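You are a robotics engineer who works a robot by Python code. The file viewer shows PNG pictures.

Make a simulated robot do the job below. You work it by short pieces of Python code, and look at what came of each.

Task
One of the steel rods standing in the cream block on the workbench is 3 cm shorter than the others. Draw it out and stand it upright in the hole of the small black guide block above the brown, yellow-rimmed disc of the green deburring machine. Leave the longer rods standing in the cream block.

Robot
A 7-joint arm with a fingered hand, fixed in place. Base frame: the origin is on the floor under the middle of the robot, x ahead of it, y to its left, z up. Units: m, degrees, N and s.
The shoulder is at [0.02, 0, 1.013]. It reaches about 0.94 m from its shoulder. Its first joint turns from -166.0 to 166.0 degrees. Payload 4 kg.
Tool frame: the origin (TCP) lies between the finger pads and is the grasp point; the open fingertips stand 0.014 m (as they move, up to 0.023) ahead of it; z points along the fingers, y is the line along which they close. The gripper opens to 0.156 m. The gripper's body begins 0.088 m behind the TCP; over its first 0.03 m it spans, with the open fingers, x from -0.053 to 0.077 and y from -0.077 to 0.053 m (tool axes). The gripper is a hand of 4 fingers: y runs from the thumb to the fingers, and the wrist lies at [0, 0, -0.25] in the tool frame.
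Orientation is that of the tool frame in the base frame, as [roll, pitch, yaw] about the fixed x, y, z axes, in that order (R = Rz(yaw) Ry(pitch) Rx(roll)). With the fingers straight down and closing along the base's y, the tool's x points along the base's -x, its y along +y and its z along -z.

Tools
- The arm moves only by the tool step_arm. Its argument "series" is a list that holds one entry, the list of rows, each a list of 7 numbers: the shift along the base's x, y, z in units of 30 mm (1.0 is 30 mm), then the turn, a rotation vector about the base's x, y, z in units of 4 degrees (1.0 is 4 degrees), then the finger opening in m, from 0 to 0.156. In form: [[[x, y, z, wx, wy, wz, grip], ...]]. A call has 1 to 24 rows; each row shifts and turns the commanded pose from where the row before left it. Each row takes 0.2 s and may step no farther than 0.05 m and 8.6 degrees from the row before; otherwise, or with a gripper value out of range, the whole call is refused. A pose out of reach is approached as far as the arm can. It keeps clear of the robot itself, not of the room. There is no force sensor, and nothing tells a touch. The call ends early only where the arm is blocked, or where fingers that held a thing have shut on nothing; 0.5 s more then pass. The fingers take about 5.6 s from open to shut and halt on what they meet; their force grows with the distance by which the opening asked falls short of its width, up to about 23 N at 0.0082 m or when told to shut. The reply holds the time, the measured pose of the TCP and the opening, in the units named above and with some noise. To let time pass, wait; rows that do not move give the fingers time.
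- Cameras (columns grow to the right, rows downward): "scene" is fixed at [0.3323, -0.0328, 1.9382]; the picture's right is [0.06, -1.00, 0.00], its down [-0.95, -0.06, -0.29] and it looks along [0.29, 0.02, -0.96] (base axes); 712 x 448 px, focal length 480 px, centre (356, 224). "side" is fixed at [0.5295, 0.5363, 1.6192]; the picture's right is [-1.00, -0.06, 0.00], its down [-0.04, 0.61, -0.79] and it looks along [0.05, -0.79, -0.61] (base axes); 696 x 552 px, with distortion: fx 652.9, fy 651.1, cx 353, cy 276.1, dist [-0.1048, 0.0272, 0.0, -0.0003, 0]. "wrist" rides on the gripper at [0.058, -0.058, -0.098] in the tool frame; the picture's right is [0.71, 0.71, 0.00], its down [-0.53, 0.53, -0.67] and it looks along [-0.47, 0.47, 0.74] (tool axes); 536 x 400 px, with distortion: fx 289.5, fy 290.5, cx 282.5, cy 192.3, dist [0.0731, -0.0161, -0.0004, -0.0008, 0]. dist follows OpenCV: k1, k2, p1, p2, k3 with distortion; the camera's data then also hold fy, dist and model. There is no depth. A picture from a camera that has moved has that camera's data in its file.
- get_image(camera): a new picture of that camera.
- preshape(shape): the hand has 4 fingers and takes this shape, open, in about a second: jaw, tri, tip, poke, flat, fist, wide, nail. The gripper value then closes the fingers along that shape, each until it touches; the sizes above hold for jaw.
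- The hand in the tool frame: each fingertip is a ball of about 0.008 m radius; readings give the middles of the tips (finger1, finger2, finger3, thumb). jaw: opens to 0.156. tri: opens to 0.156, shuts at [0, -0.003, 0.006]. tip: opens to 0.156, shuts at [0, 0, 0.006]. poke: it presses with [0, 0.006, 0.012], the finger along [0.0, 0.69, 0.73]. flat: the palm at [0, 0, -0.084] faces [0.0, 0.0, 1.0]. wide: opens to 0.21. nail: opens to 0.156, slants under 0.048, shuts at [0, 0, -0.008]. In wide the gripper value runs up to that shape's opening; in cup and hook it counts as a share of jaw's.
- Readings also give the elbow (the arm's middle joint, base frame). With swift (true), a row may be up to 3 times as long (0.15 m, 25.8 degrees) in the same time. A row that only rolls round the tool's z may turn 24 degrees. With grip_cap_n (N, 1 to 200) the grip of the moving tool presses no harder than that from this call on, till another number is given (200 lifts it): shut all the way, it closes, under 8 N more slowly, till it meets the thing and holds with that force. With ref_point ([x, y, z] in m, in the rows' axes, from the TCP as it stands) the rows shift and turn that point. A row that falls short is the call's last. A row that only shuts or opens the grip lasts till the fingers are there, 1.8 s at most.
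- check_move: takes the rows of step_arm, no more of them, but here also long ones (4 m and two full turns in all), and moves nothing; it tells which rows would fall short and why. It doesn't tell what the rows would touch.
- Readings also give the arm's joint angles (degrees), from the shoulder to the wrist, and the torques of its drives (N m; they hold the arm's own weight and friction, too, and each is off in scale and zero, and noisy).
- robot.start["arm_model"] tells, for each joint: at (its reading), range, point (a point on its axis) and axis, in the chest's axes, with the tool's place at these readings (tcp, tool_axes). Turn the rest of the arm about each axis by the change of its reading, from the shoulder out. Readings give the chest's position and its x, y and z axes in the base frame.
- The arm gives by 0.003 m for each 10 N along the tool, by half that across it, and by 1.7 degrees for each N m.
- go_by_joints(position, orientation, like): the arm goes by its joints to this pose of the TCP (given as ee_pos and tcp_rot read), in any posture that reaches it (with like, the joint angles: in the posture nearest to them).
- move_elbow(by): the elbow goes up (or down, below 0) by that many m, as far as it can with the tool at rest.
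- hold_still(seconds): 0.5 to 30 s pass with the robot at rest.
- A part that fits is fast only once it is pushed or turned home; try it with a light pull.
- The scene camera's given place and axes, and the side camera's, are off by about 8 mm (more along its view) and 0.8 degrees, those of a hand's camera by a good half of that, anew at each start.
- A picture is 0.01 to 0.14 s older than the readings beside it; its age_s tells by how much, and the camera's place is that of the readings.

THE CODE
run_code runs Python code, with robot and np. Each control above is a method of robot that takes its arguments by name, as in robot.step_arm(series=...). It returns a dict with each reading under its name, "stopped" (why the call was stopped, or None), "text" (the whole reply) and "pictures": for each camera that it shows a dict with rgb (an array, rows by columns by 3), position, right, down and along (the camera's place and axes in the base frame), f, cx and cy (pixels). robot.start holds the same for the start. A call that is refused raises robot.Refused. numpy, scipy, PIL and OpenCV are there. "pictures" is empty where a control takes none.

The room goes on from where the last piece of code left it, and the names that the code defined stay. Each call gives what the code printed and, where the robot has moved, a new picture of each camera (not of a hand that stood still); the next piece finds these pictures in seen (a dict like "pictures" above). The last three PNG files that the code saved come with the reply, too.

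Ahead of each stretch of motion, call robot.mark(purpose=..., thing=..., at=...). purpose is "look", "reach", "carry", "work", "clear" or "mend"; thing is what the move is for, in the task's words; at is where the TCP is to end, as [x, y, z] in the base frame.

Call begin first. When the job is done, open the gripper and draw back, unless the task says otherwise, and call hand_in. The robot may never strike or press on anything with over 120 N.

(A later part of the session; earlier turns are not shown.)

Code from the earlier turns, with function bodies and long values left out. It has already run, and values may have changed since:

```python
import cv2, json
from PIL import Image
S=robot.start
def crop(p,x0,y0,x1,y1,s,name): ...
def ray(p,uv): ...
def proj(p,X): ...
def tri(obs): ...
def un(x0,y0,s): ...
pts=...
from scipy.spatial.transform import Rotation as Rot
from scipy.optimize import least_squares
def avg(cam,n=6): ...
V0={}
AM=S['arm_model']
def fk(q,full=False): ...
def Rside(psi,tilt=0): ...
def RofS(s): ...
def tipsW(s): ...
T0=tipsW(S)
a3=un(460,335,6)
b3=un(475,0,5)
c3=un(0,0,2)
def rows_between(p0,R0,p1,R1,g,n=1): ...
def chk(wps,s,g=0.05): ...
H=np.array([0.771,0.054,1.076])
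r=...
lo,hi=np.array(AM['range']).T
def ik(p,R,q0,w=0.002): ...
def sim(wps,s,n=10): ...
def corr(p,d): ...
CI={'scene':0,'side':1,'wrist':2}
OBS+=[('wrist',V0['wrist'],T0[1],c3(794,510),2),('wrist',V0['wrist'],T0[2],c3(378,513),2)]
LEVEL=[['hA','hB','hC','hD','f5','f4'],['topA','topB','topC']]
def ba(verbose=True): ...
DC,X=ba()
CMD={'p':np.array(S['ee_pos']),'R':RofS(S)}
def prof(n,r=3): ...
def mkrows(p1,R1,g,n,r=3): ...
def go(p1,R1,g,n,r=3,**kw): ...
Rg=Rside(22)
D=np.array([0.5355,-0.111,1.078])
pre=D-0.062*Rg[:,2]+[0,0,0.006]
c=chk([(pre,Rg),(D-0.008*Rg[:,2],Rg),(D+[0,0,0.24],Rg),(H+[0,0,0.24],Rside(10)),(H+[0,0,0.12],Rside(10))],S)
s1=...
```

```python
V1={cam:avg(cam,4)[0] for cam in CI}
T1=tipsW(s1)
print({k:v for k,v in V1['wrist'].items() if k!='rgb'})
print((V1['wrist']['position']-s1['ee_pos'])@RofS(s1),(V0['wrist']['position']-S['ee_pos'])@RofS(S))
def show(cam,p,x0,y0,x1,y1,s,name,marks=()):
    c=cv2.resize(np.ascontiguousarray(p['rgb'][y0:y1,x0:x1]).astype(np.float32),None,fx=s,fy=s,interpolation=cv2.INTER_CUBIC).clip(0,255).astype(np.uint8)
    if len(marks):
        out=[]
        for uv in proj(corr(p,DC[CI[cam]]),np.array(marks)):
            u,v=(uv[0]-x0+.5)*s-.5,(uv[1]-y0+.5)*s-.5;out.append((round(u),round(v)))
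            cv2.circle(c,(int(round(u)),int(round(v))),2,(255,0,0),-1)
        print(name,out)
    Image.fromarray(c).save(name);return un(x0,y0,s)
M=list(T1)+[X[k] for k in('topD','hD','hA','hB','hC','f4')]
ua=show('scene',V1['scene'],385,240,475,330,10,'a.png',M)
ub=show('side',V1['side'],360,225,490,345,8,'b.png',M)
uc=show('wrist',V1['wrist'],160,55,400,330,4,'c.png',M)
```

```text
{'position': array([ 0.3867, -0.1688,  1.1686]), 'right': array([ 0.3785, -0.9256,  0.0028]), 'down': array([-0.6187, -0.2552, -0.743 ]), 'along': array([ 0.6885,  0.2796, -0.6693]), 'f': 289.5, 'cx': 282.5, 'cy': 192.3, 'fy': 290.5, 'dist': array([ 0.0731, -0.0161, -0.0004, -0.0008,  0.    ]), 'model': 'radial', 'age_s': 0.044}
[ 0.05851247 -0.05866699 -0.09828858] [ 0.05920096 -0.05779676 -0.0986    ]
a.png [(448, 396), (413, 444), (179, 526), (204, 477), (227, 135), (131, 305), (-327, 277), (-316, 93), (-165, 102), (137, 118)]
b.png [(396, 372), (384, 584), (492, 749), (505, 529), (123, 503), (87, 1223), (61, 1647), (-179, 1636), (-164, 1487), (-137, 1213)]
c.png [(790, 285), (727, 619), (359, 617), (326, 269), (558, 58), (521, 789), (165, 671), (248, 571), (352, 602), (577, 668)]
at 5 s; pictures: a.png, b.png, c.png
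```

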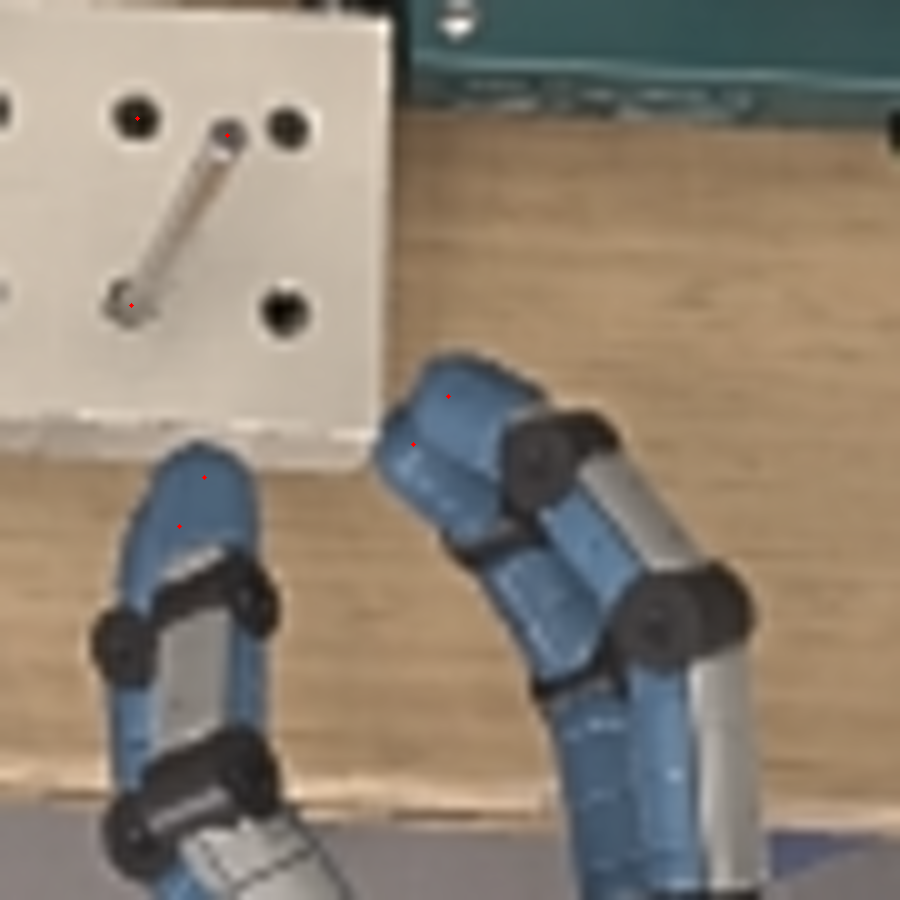

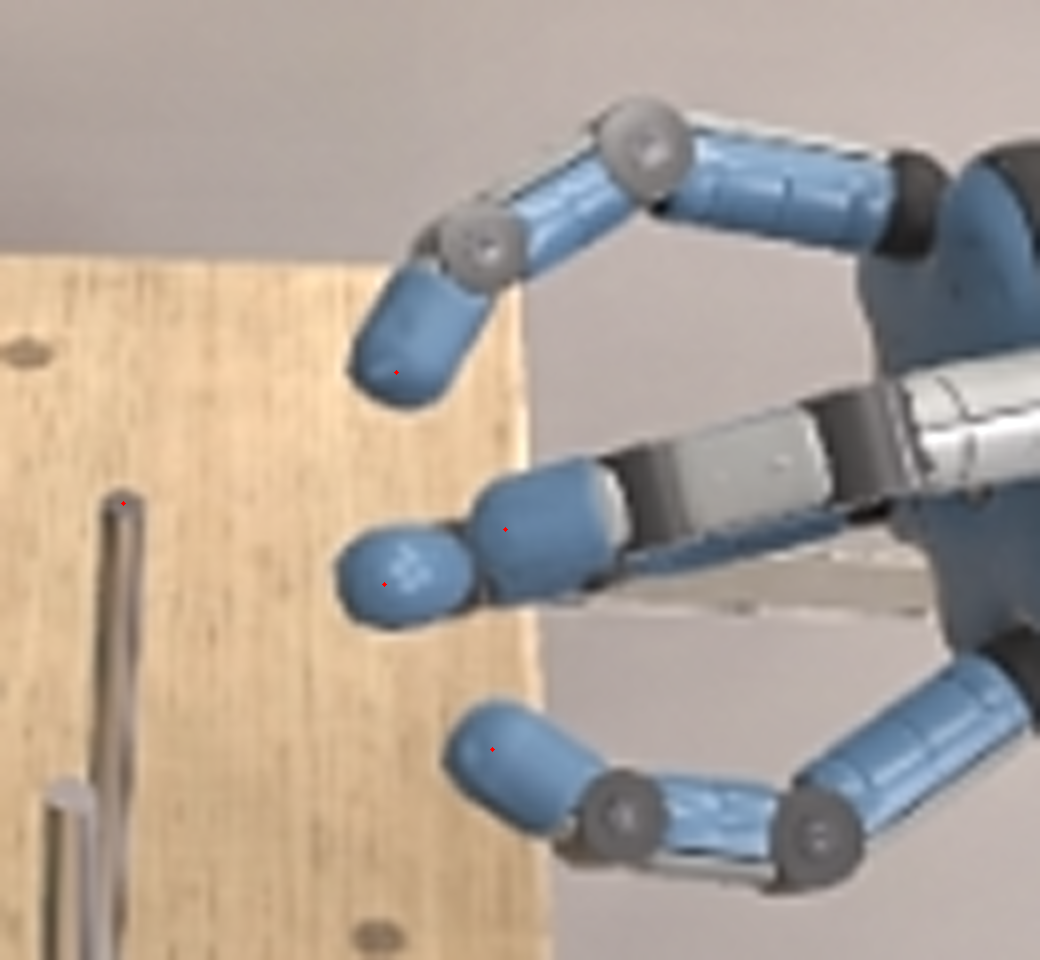

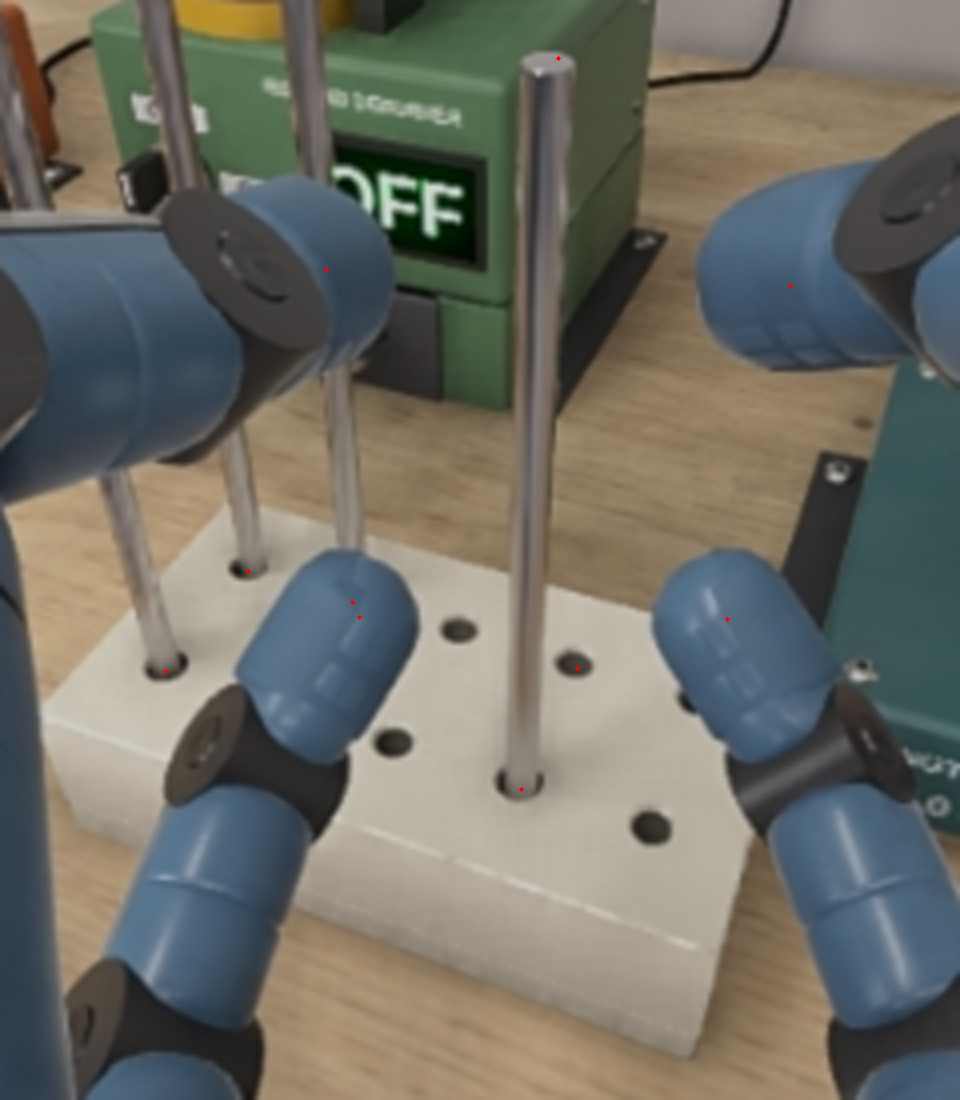

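```python
W1=V1['wrist']
OBS+=[('wrist',W1,'topD',uc(548,64),.7),('wrist',W1,'hD',uc(520,783),.5),('wrist',W1,'hA',uc(166,666),.5),('wrist',W1,'hB',uc(247,568),.5),('wrist',W1,'f4',uc(574,664),.5),('wrist',W1,'cNR',uc(719,951),.8),('wrist',W1,'cNL',uc(44,712),.8)]
OBS+=[('wrist',W1,T1[i],uc(*uv),2) for i,uv in enumerate([(782,279),(724,619),(352,616),(314,266)])]
OBS+=[('side',V1['side'],T1[i],ub(*uv),.8) for i,uv in enumerate([(400,362),(386,578),(494,751),(520,535)])]
OBS+=[('scene',V1['scene'],T1[0],ua(452,395),.6),('scene',V1['scene'],T1[3],ua(203,485),.6)]
DC,X=ba()
ax=X['topD']-X['hD'];ax/=np.linalg.norm(ax);print(ax, np.degrees(ax@Rg[:,2]), np.degrees(ax@np.cross([0,0,1],Rg[:,2])))
```

```text
[[-3.07  1.52  8.6   0.05  0.27  0.27]
 [ 1.74 -8.66 -5.14 -0.11  0.31  0.15]
 [-5.54  1.53  2.97  0.07  0.06  0.27]] rms 0.6
cFR [ 0.6036 -0.1598  0.9468] [1.  0.9 1.3]
cNL [0.5151 0.0069 0.947 ] [0.8 0.8 1.1]
cNR [ 0.515  -0.1599  0.9483] [0.8 0.6 1.2]
f4 [ 0.5788 -0.108   0.9475] [0.7 0.4 0.7]
f5 [ 0.5788 -0.1398  0.9475] [0.7 0.5 0.7]
gFL [0.7835 0.0598 1.0775] [1.4 1.2 1.1]
gFR [0.7832 0.0227 1.0775] [1.3 1.1 1.1]
gNL [0.7519 0.0596 1.0771] [1.3 1.1 1.1]
gNR [0.7519 0.0231 1.0774] [1.2 1.1 1.1]
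hA [ 0.5396 -0.0126  0.9475] [0.6 0.6 0.7]
hB [ 0.579  -0.0126  0.9474] [0.7 0.6 0.7]
hC [ 0.5789 -0.0446  0.9475] [0.7 0.6 0.7]
hD [ 0.5391 -0.1081  0.9475] [0.6 0.4 0.7]
hole [0.7682 0.0481 1.0777] [1.2 0.9 0.8]
topA [ 0.5415 -0.0098  1.1382] [0.7 0.6 0.5]
topB [ 0.5818 -0.0156  1.1382] [0.7 0.7 0.5]
topC [ 0.5818 -0.0472  1.1383] [0.7 0.6 0.5]
topD [ 0.5361 -0.1108  1.1096] [0.5 0.5 0.5]
[-0.0182642  -0.01705877  0.99968766] -1.3364010899848044 -0.5142140576009153
at 5 s; pictures: none, as the robot has not moved
```

```python
Rg2=Rside(22,-1.2)
G=X['hD']+ax*(1.082-X['hD'][2])/ax[2]
tg=G-0.0045*Rg2[:,2]
off=np.array([-0.0002,0.0015,0.001])
robot.mark(purpose='reach',thing='the short steel rod',at=[float(v) for v in tg])
s2=go(tg-off,Rg2,0.04,7,2)
print('rod in tool',((G-s2['ee_pos'])@RofS(s2)*1000).round(1))
V2={cam:avg(cam,3)[0] for cam in CI};T2=tipsW(s2)
M=list(T2)+[X[k] for k in('topD','hD')]+[G]
ua=show('scene',V2['scene'],375,230,455,310,10,'a.png',M)
ub=show('side',V2['side'],335,255,445,365,8,'b.png',M)
uc=show('wrist',V2['wrist'],180,65,410,330,4,'c.png',M)
```

```text
time: 7.1
ee_pos: [0.5321, -0.1135, 1.0817]
tcp_rot: [-88.6, -44.9, -68.8]
grip_width: 0.0398
shape: jaw
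fingertips: [[0.028, -0.0001, 0.0063], [0.0009, 0.0282, 0.0061], [-0.0273, -0.0004, 0.0057], [-0.0006, -0.0275, 0.0062]]
joint angles: [-71.3, -82.4, -81.4, 131.2, 31.9, -1.1, 24.5]
joint torques: [-0.24, 11.57, 8.79, -1.95, -0.05, 0.53, 0.05]
elbow: [-0.0494, -0.3148, 1.0601]
joints allow a turn about the tool's z of: [170.0, -330.0]
chest position: [-0.0, -0.0, 1.0133]
chest axes: [[1.0, 0.0, 0.0], [0.0, 1.0, 0.0], [0.0, 0.0, 1.0]]
stopped None err mm [-0.5  0.1  0.8] deg [0.01 0.23 0.19]
rod in tool [-0.7 -1.   5.3]
a.png [(428, 203), (405, 250), (202, 321), (219, 275), (326, 236), (231, 405), (308, 269)]
b.png [(271, 229), (263, 410), (350, 560), (358, 381), (324, 265), (286, 983), (317, 399)]
c.png [(674, 265), (633, 551), (305, 553), (278, 275), (469, 198), (436, 998), (459, 429)]
at 7 s; pictures: scene, wrist, side, a.png, b.png, c.png
```

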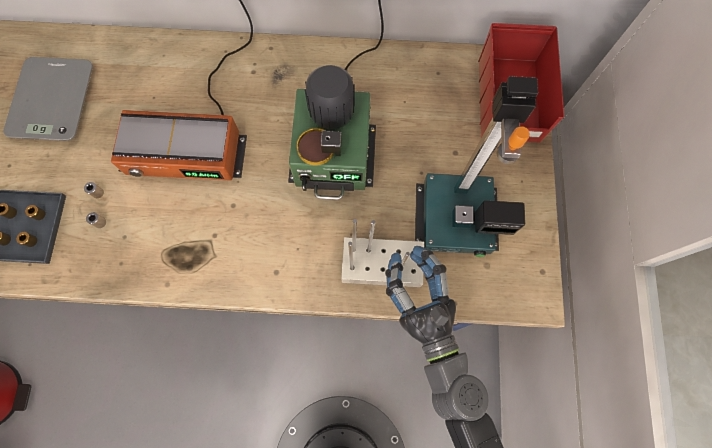

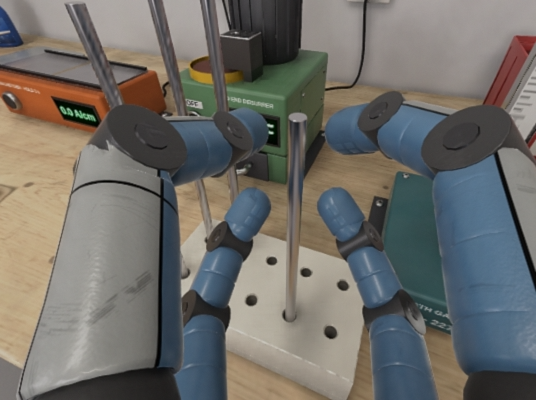

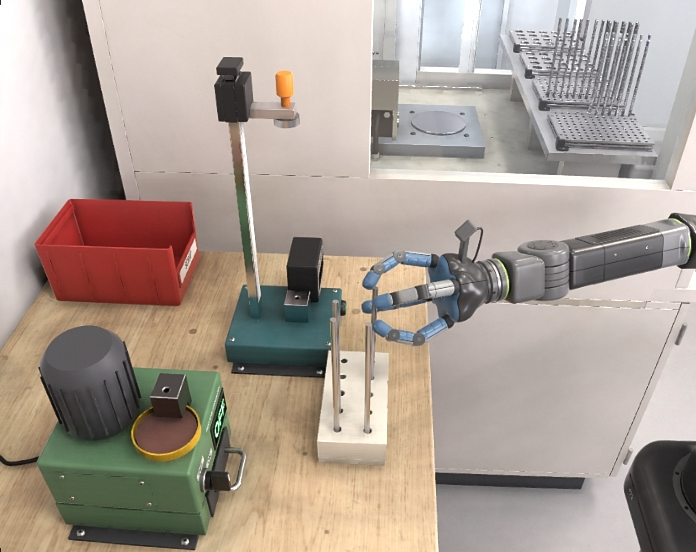

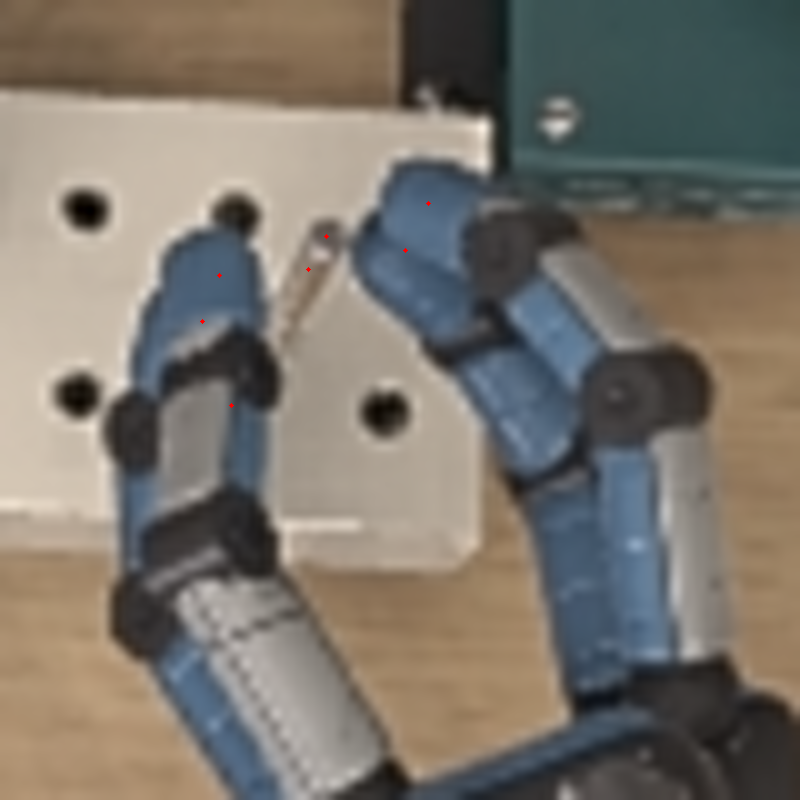

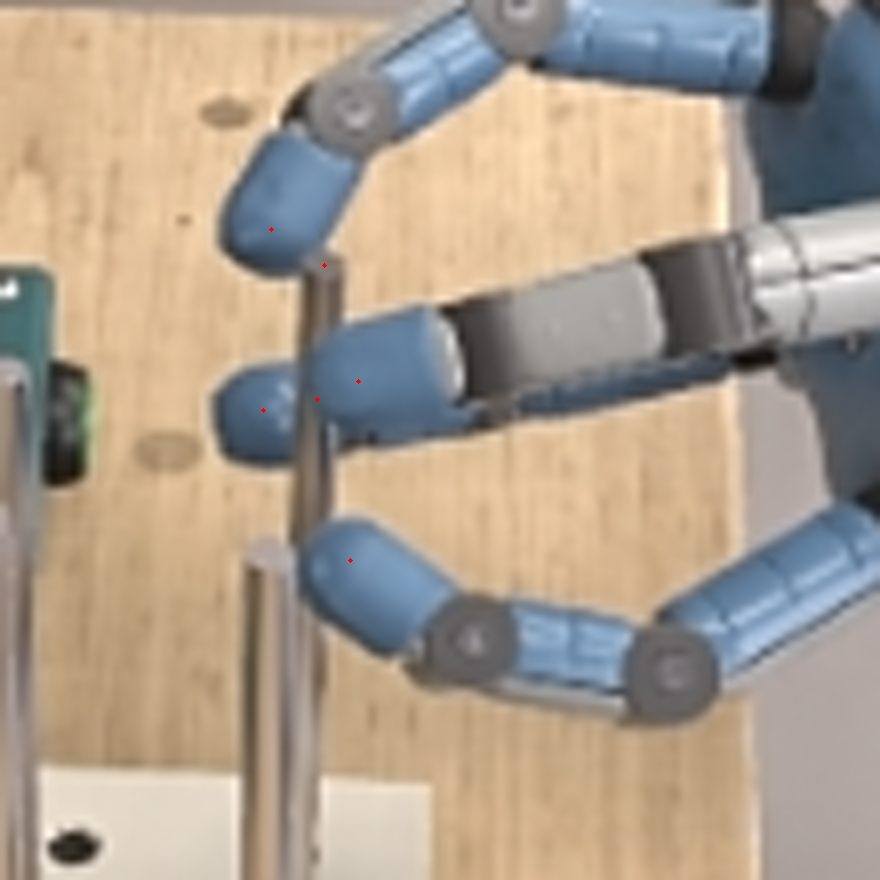

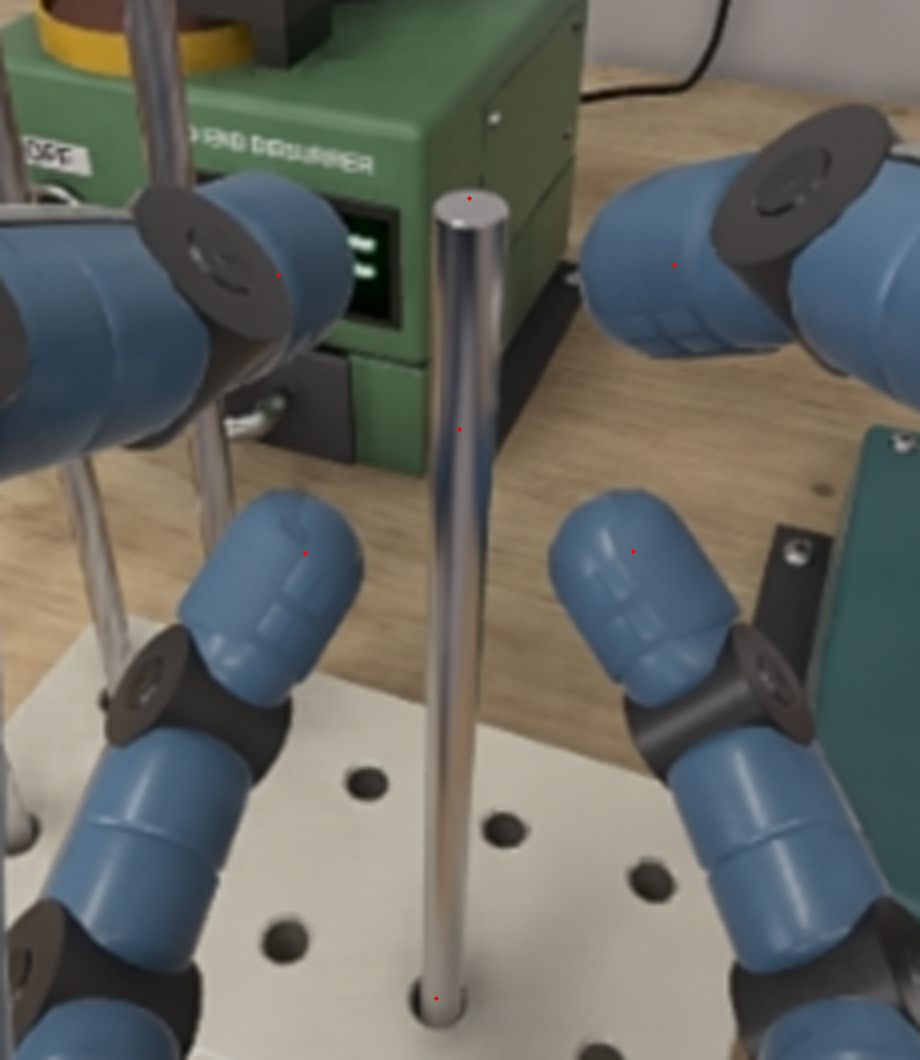

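```python
s3=robot.step_arm(series=[[[0,0,0,0,0,0,0.0]]],grip_cap_n=10)
print(s3['text'])
V3={cam:avg(cam,3)[0] for cam in CI};T3=tipsW(s3)
M=list(T3)+[X[k] for k in('topD','hD')]+[G]
ua=show('scene',V3['scene'],375,230,455,310,10,'a.png',M)
ub=show('side',V3['side'],335,255,445,365,8,'b.png',M)
uc=show('wrist',V3['wrist'],180,65,410,330,4,'c.png',M)
```

```text
time: 9.2
ee_pos: [0.5321, -0.1136, 1.0818]
tcp_rot: [-88.5, -45.0, -69.0]
grip_width: 0.0085
shape: jaw
fingertips: [[0.0132, 0.002, 0.0056], [0.0028, 0.0135, 0.0061], [-0.0098, -0.0009, 0.0048], [-0.0009, -0.0099, 0.0061]]
joint angles: [-71.3, -82.5, -81.4, 131.2, 31.9, -1.1, 24.4]
joint torques: [-0.06, 10.87, 8.64, -1.55, 0.01, 0.4, 0.08]
elbow: [-0.0475, -0.3141, 1.0607]
joints allow a turn about the tool's z of: [170.0, -330.0]
chest position: [-0.0, -0.0, 1.0133]
chest axes: [[1.0, 0.0, 0.0], [0.0, 1.0, 0.0], [0.0, 0.0, 1.0]]
a.png [(375, 237), (367, 252), (273, 290), (277, 269), (326, 236), (231, 405), (308, 269)]
b.png [(292, 317), (284, 388), (332, 452), (328, 394), (324, 265), (286, 983), (317, 399)]
c.png [(573, 369), (567, 477), (402, 477), (401, 379), (468, 198), (435, 998), (458, 429)]
at 9 s; pictures: scene, wrist, side, a.png, b.png, c.png
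```

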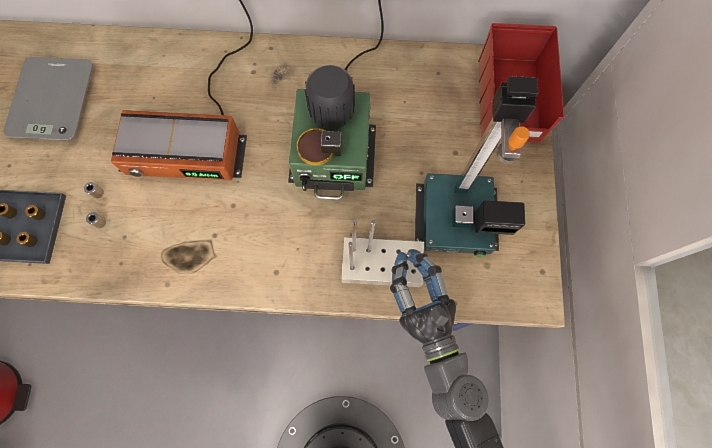

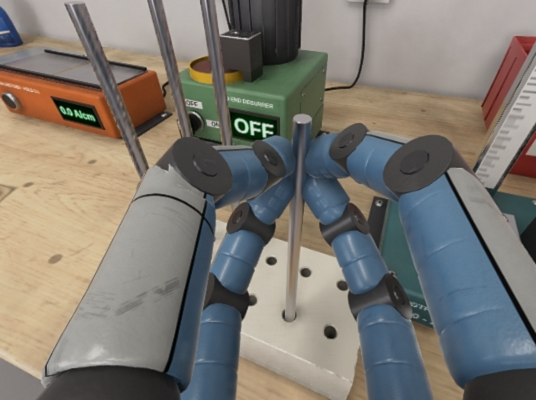

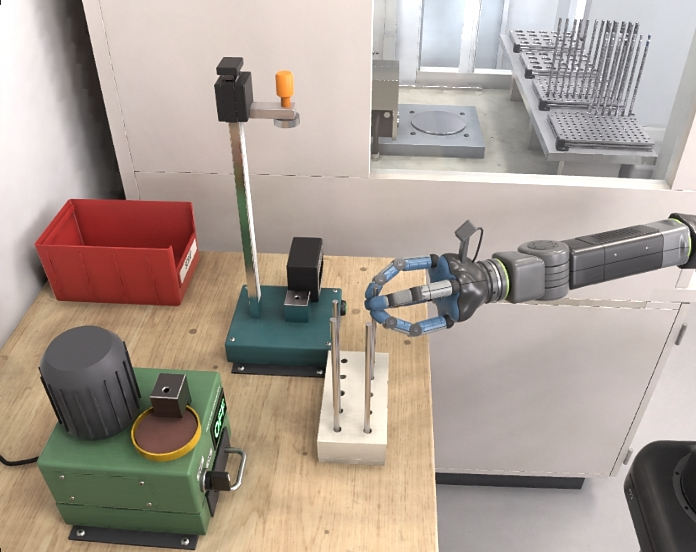

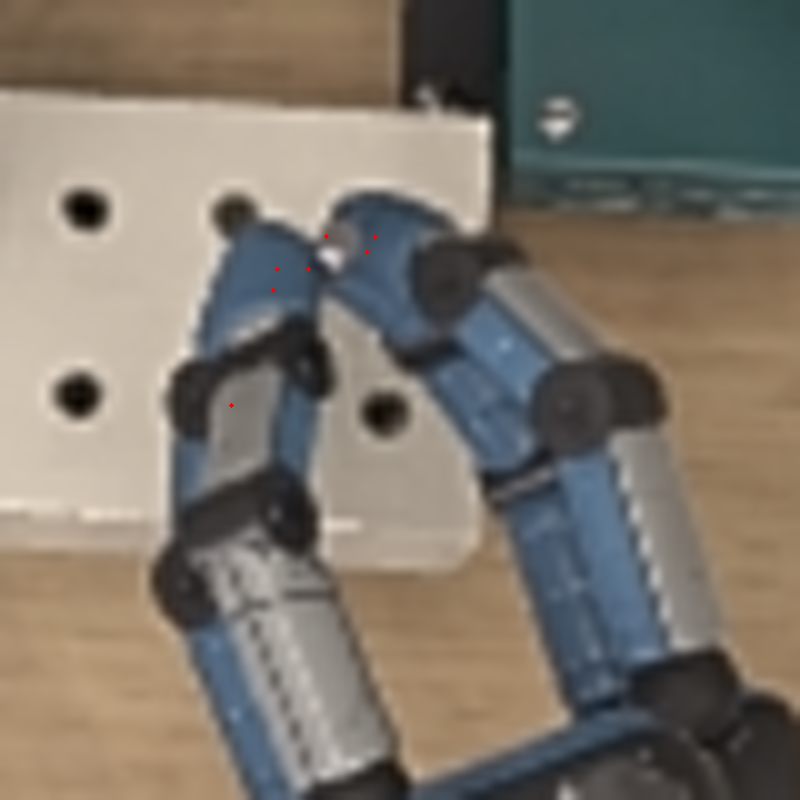

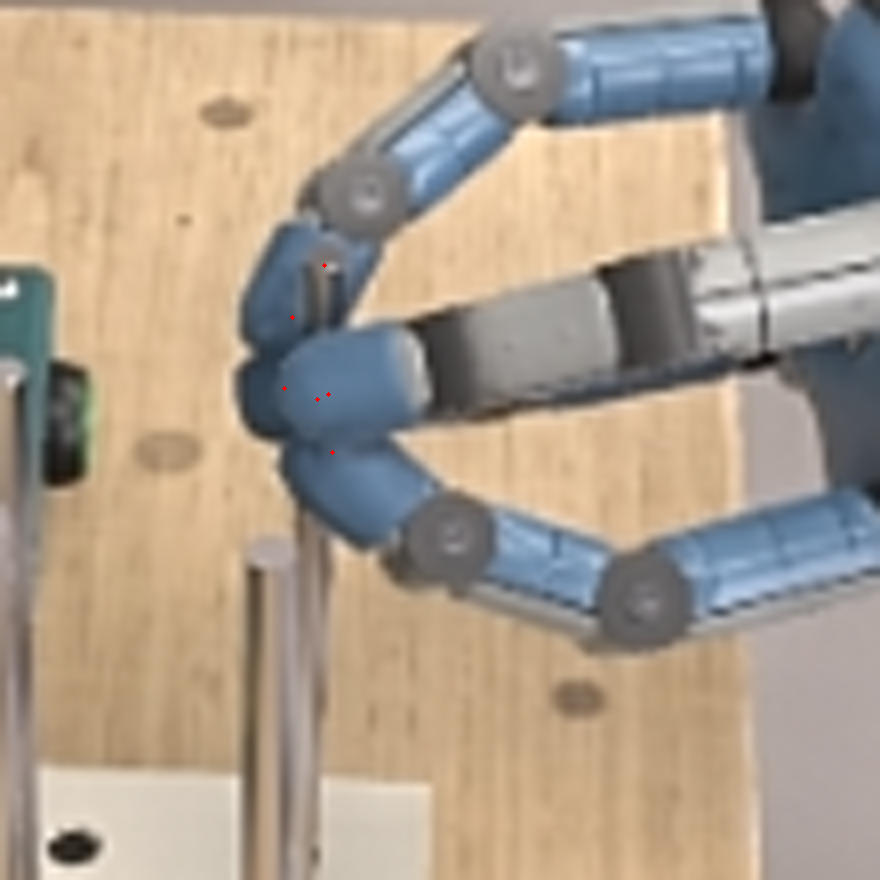

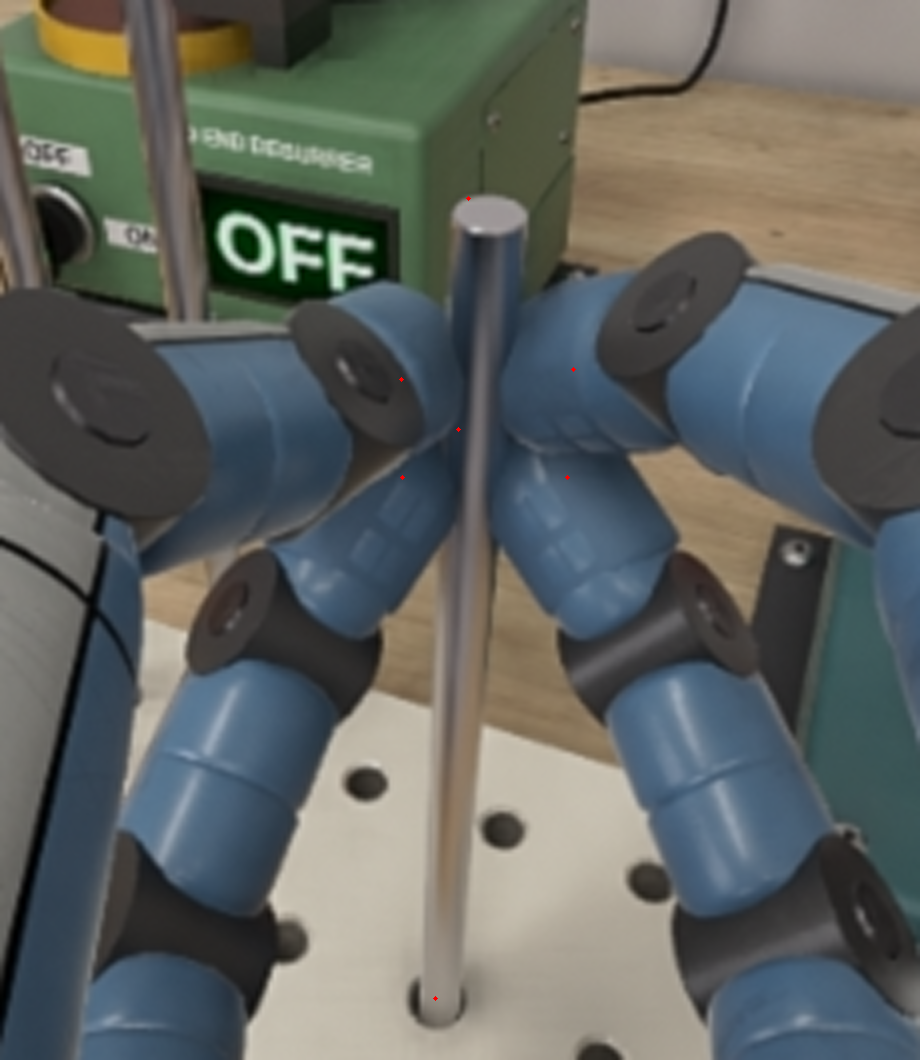

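```python
H=X['hole'].copy()
robot.mark(purpose='carry',thing='the short steel rod',at=[float(H[0]-0.005),float(H[1]),1.205])
pG=CMD['p'].copy()
s4=go(pG+np.array([-0.0008,-0.001,0.065]),Rg2,0.0,9,3)
V4={cam:avg(cam,3)[0] for cam in CI};T4=tipsW(s4)
sh=np.array(s4['ee_pos'])-s3['ee_pos']
M=[X['topD']+sh,X['hD'],X['topD']+sh-ax*0.1966]
ua=show('scene',V4['scene'],375,220,455,310,10,'a.png',M)
ub=show('side',V4['side'],335,225,445,395,6,'b.png',M)
uc=show('wrist',V4['wrist'],180,85,410,380,4,'c.png',M)
```

```text
time: 11.5
ee_pos: [0.5306, -0.1118, 1.148]
tcp_rot: [-88.5, -44.8, -68.8]
grip_width: 0.0078
shape: jaw
fingertips: [[0.0132, 0.002, 0.0056], [0.0014, 0.0132, 0.006], [-0.0113, -0.0012, 0.0063], [-0.0009, -0.0099, 0.0061]]
joint angles: [-69.1, -71.6, -74.5, 128.0, 38.1, 2.5, 30.9]
joint torques: [-0.27, 9.97, 8.86, -3.85, -0.01, 0.26, 0.04]
elbow: [-0.0536, -0.3004, 1.1256]
joints allow a turn about the tool's z of: [180.0, -360.0]
chest position: [-0.0, -0.0, 1.0133]
chest axes: [[1.0, 0.0, 0.0], [0.0, 1.0, 0.0], [0.0, 0.0, 1.0]]
stopped None err mm [-1.2  2.8  2.1] deg [0.13 0.2  0.26]
a.png [(358, 248), (231, 505), (233, 476)]
b.png [(257, 128), (215, 917), (221, 830)]
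c.png [(436, 98), (430, 1053), (418, 987)]
at 12 s; pictures: scene, wrist, side, a.png, b.png, c.png
```

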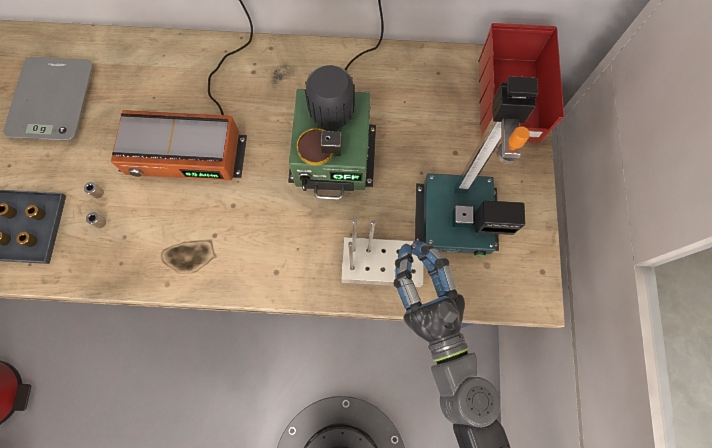

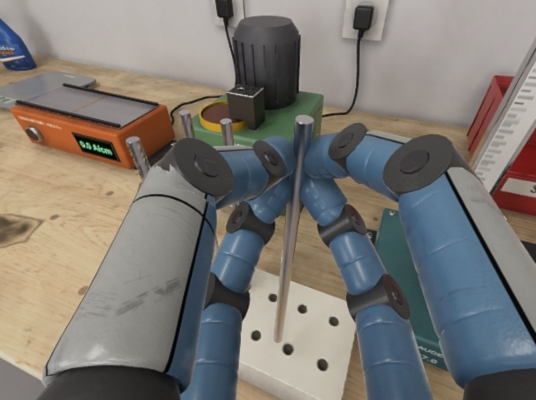

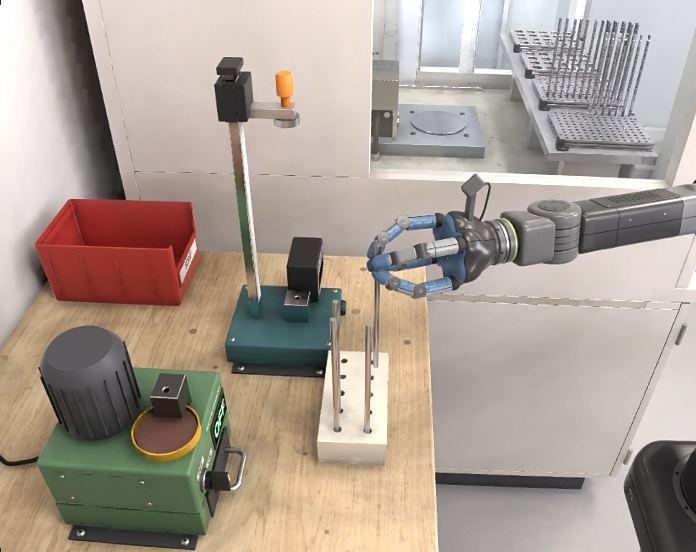

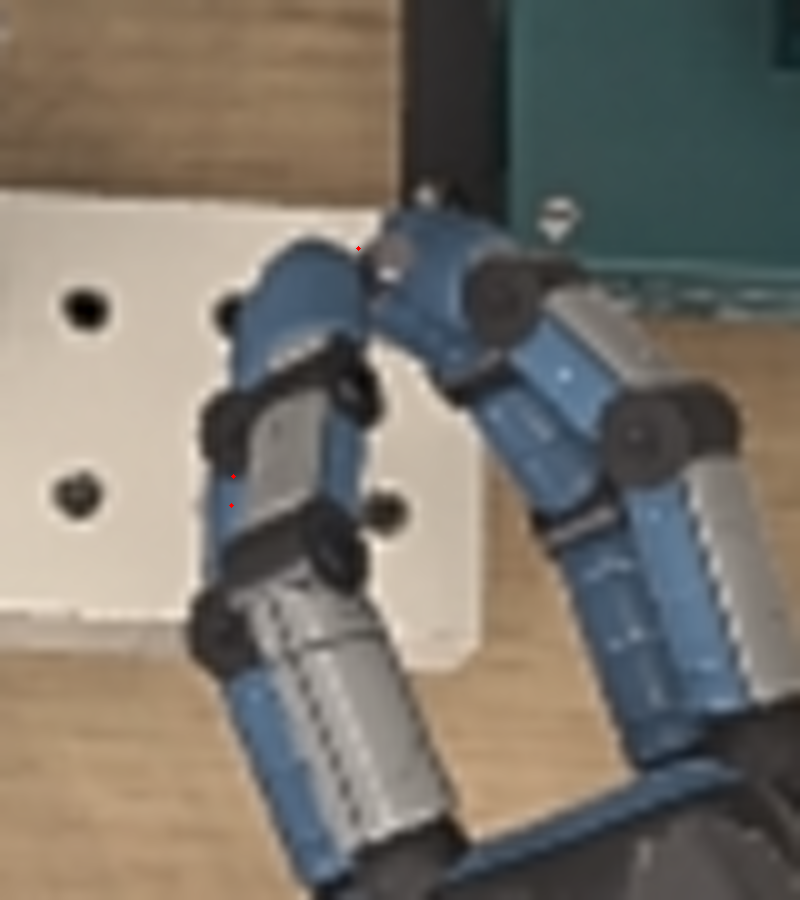

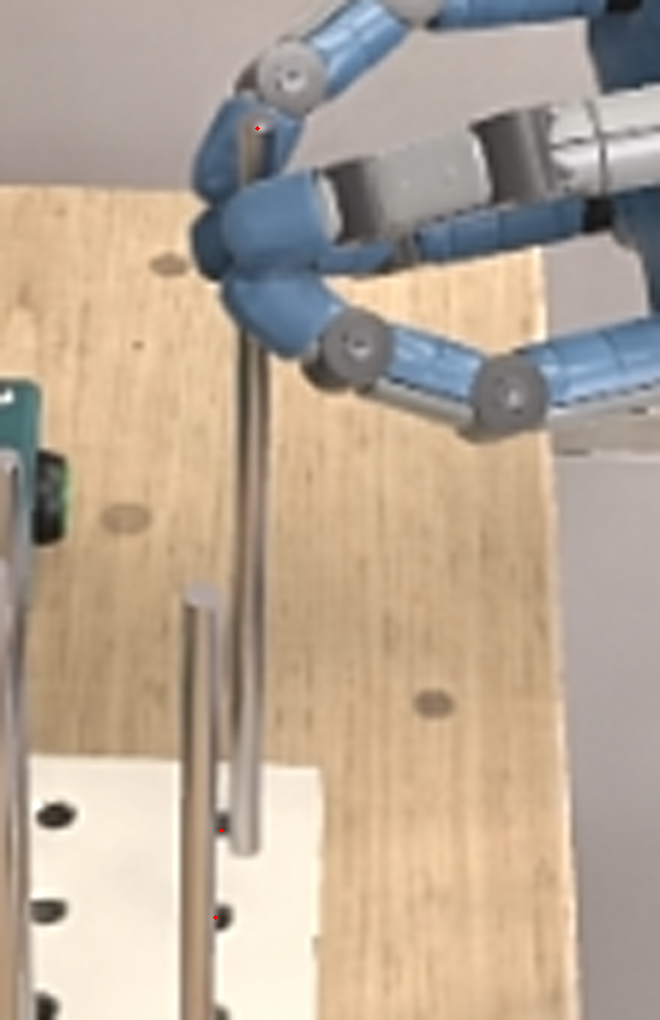

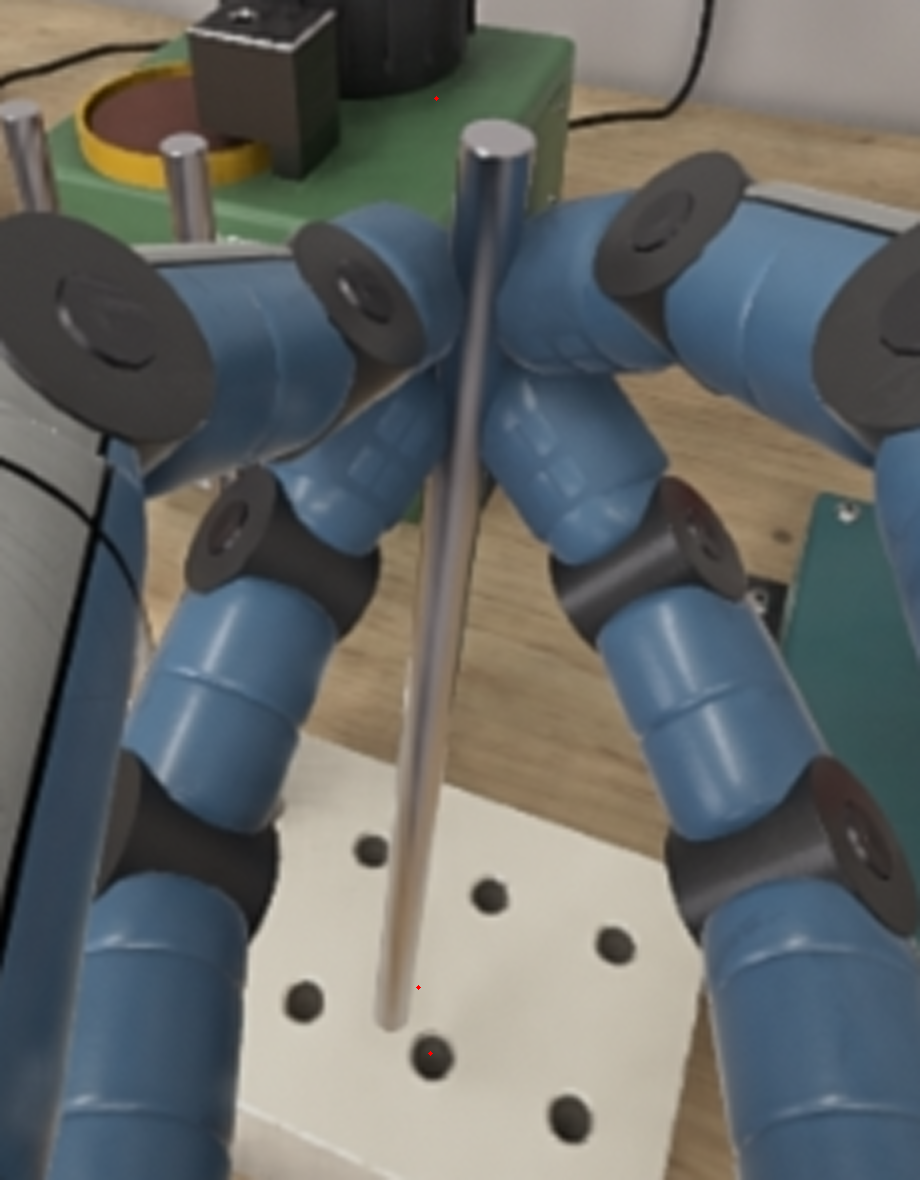

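```python
W4=V4['wrist']
OBS+=[('wrist',W4,'hD',uc(432,1057),.5),('wrist',W4,'f4',uc(489,896),.5),('wrist',W4,'f5',uc(615,945),.5),('wrist',W4,'topC',uc(184,146),.7),('wrist',W4,'topB',uc(20,112),.7),('wrist',W4,'hole',uc(243,14),.5)]
DC,X=ba()
def C(V,cam): return corr(V[cam],DC[CI[cam]])
top,r1=tri([(C(V4,'scene'),ua(391,251)),(C(V4,'side'),ub(256,118)),(C(V4,'wrist'),uc(498,140))])
bot,r2=tri([(C(V4,'side'),ub(244,846)),(C(V4,'wrist'),uc(392,1016))])
print(top,r1,bot,r2,np.linalg.norm(top-bot))
R4=RofS(s4);topT=(top-s4['ee_pos'])@R4;botT=(bot-s4['ee_pos'])@R4
axW=(top-bot)/np.linalg.norm(top-bot);axT=axW@R4
print(topT,botT,np.degrees(axW))
```

```text
[[-1.32  0.65 10.08 -0.02  0.19  0.4 ]
 [-0.22 -8.46 -3.94 -0.1   0.45  0.12]
 [-5.77  1.56  3.23  0.11  0.1   0.41]] rms 0.67
cFR [ 0.6031 -0.1601  0.9465] [1.  0.9 1.2]
cNL [0.5151 0.0068 0.9473] [0.8 0.8 1.1]
cNR [ 0.5147 -0.1597  0.9485] [0.8 0.6 1.1]
f4 [ 0.5784 -0.1082  0.9475] [0.6 0.4 0.6]
f5 [ 0.5782 -0.14    0.9474] [0.6 0.4 0.6]
gFL [0.7835 0.0589 1.0768] [1.2 1.  1.1]
gFR [0.7831 0.0218 1.0767] [1.2 1.  1.1]
gNL [0.752  0.0587 1.0764] [1.1 1.  1.1]
gNR [0.7518 0.0222 1.0767] [1.1 1.  1. ]
hA [ 0.5395 -0.0128  0.9475] [0.5 0.5 0.6]
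hB [ 0.5789 -0.0129  0.9475] [0.6 0.5 0.6]
hC [ 0.5786 -0.0449  0.9474] [0.6 0.5 0.6]
hD [ 0.5388 -0.1082  0.9475] [0.5 0.4 0.6]
hole [0.7682 0.0472 1.0768] [1.  0.7 0.7]
topA [ 0.5417 -0.0104  1.1376] [0.6 0.6 0.5]
topB [ 0.582  -0.0165  1.1375] [0.6 0.6 0.5]
topC [ 0.5818 -0.048   1.1375] [0.6 0.5 0.5]
topD [ 0.536  -0.111   1.1095] [0.5 0.5 0.5]
[ 0.53488458 -0.11536762  1.17310688] [0.2, 0.6, 0.5] [ 0.53207003 -0.10220711  0.97777457] [0.3, 0.3] 0.19579538753611161
[ 0.02115074 -0.01430388  0.00307996] [-0.12591563  0.11494688  0.00183124] [ 0.82362346 -3.85116948 57.16027019]
at 12 s; pictures: none, as the robot has not moved
```

```python
from math import comb
def upright(psi,axT):
    R=Rside(psi);a=R@axT;v=np.cross(a,[0,0,1]);return Rot.from_rotvec(v/np.linalg.norm(v)*np.arcsin(np.linalg.norm(v))).as_matrix()@R
H=X['hole'].copy()
def plan(psi,n=21):
    Rf=upright(psi,axT)
    b0=CMD['p']+CMD['R']@botT
    cp=np.array([b0,[0.535,-0.115,1.12],[0.67,-0.125,1.16],[H[0],H[1],1.16],[H[0],H[1],H[2]+0.014]])
    tt=np.linspace(0,1,400);B=sum(comb(4,k)*((1-tt)**(4-k)*tt**k)[:,None]*cp[k] for k in range(5))
    L=np.r_[0,np.cumsum(np.linalg.norm(np.diff(B,axis=0),axis=1))];f=np.cumsum(prof(n,5))
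    Bs=np.array([np.interp(f*L[-1],L,B[:,i]) for i in range(3)]).T
    rv=Rot.from_matrix(Rf@CMD['R'].T).as_rotvec();p,R=CMD['p'],CMD['R'];rows=[]
    for b,t in zip(Bs,f):
        R1=Rot.from_rotvec(rv*t).as_matrix()@CMD['R'];p1=b-R1@botT
        rows+=[[float(v) for v in rows_between(p,R,p1,R1,0.0)[0]]];p,R=p1,R1
    return rows,p,R,Bs
for psi in(-5,0,5,10):
    rows,pf,Rf,Bs=plan(psi)
    ext=[[0,0,-0.06/.03,0,0,0,0],[-0.06/.03,0,0.03/.03,0,0,0,0]]
    print(psi,robot.check_move(series=[rows+ext])['text'].split('\n')[0])
print(np.c_[Bs,np.linalg.norm(Bs[:,:2]-X['topC'][:2],axis=1)].round(3))
```

```text
-5 every row is in reach
0 every row is in reach
5 every row is in reach
10 every row is in reach
[[ 0.534 -0.106  0.98   0.075]
 [ 0.534 -0.106  0.988  0.075]
 [ 0.536 -0.107  1.001  0.075]
 [ 0.539 -0.108  1.018  0.074]
 [ 0.545 -0.109  1.038  0.071]
 [ 0.557 -0.109  1.061  0.066]
 [ 0.572 -0.106  1.081  0.059]
 [ 0.59  -0.102  1.099  0.054]
 [ 0.61  -0.094  1.113  0.054]
 [ 0.63  -0.085  1.124  0.061]
 [ 0.651 -0.072  1.132  0.073]
 [ 0.671 -0.058  1.137  0.09 ]
 [ 0.691 -0.042  1.14   0.11 ]
 [ 0.71  -0.025  1.14   0.13 ]
 [ 0.727 -0.007  1.138  0.151]
 [ 0.744  0.012  1.132  0.173]
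 [ 0.755  0.028  1.124  0.189]
 [ 0.763  0.039  1.114  0.201]
 [ 0.767  0.045  1.103  0.207]
 [ 0.768  0.047  1.095  0.209]
 [ 0.768  0.047  1.091  0.209]]
at 12 s; pictures: scene, wrist, side
```

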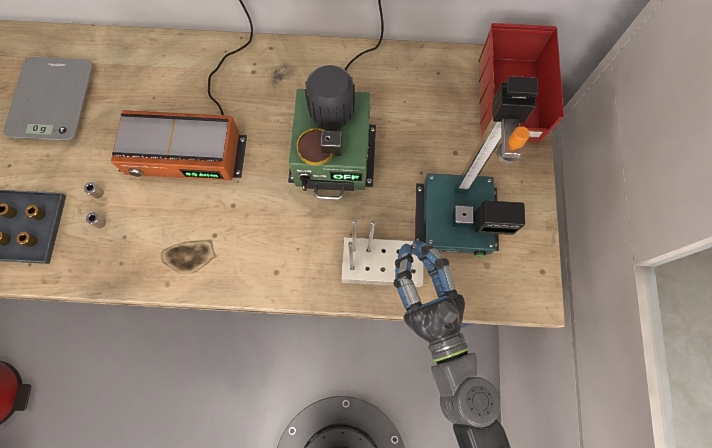

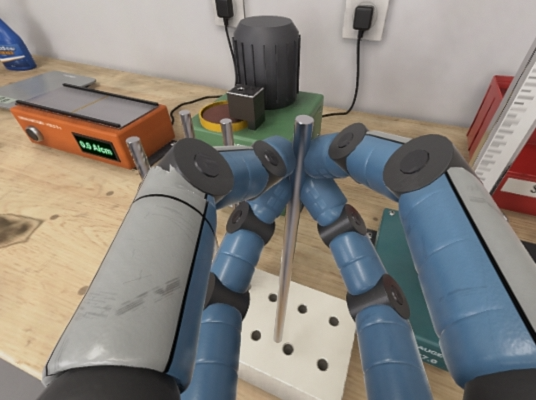

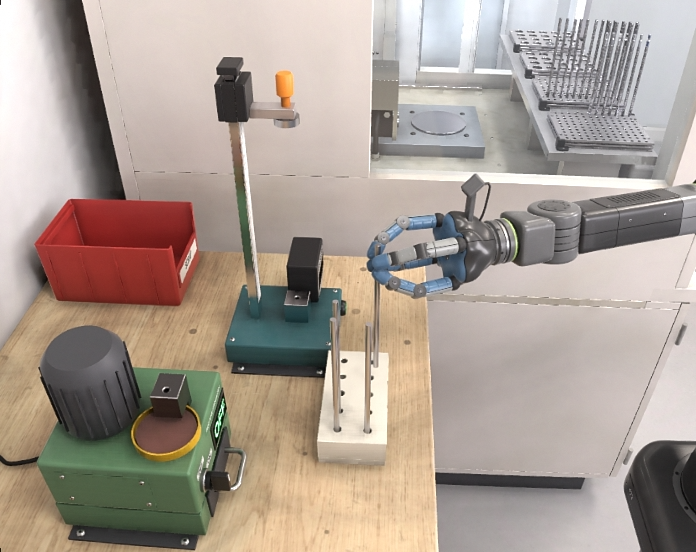

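```python
rows,pf,Rf,Bs=plan(0)
robot.mark(purpose='carry',thing='the short steel rod',at=[float(pf[0]),float(pf[1]),1.205])
s5=robot.step_arm(series=[rows]);CMD['p'],CMD['R']=pf,Rf
print(s5['text'],s5['stopped'],(np.array(s5['ee_pos'])-pf)*1000)
V5={cam:avg(cam,5)[0] for cam in CI}
R5=RofS(s5);M=[s5['ee_pos']+R5@topT,s5['ee_pos']+R5@botT,H]
ua=show('scene',V5['scene'],290,70,370,165,10,'a.png',M)
ub=show('side',V5['side'],105,235,215,425,6,'b.png',M)
uc=show('wrist',V5['wrist'],180,85,410,400,4,'c.png',M)
```

```text
time: 16.3
ee_pos: [0.7655, 0.0509, 1.2626]
tcp_rot: [-89.7, -48.6, -90.1]
grip_width: 0.0084
shape: jaw
fingertips: [[0.0132, 0.002, 0.0056], [0.0005, 0.0127, 0.0049], [-0.0113, -0.0012, 0.0063], [-0.0009, -0.0099, 0.0061]]
joint angles: [-133.3, -42.0, -98.3, 86.3, 44.1, -34.5, 46.6]
joint torques: [0.3, 13.87, 7.12, -7.14, -0.84, -0.07, 0.07]
elbow: [0.2004, -0.1332, 1.2548]
joints allow a turn about the tool's z of: [160.0, -260.0]
chest position: [-0.0, -0.0, 1.0133]
chest axes: [[1.0, 0.0, 0.0], [0.0, 1.0, 0.0], [0.0, 0.0, 1.0]] None [0.19984071 0.442681   1.34578613]
a.png [(298, 43), (369, 645), (378, 680)]
b.png [(127, 8), (351, 876), (366, 929)]
c.png [(515, 148), (403, 1014), (402, 1044)]
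at 16 s; pictures: scene, wrist, side, a.png, b.png, c.png
```

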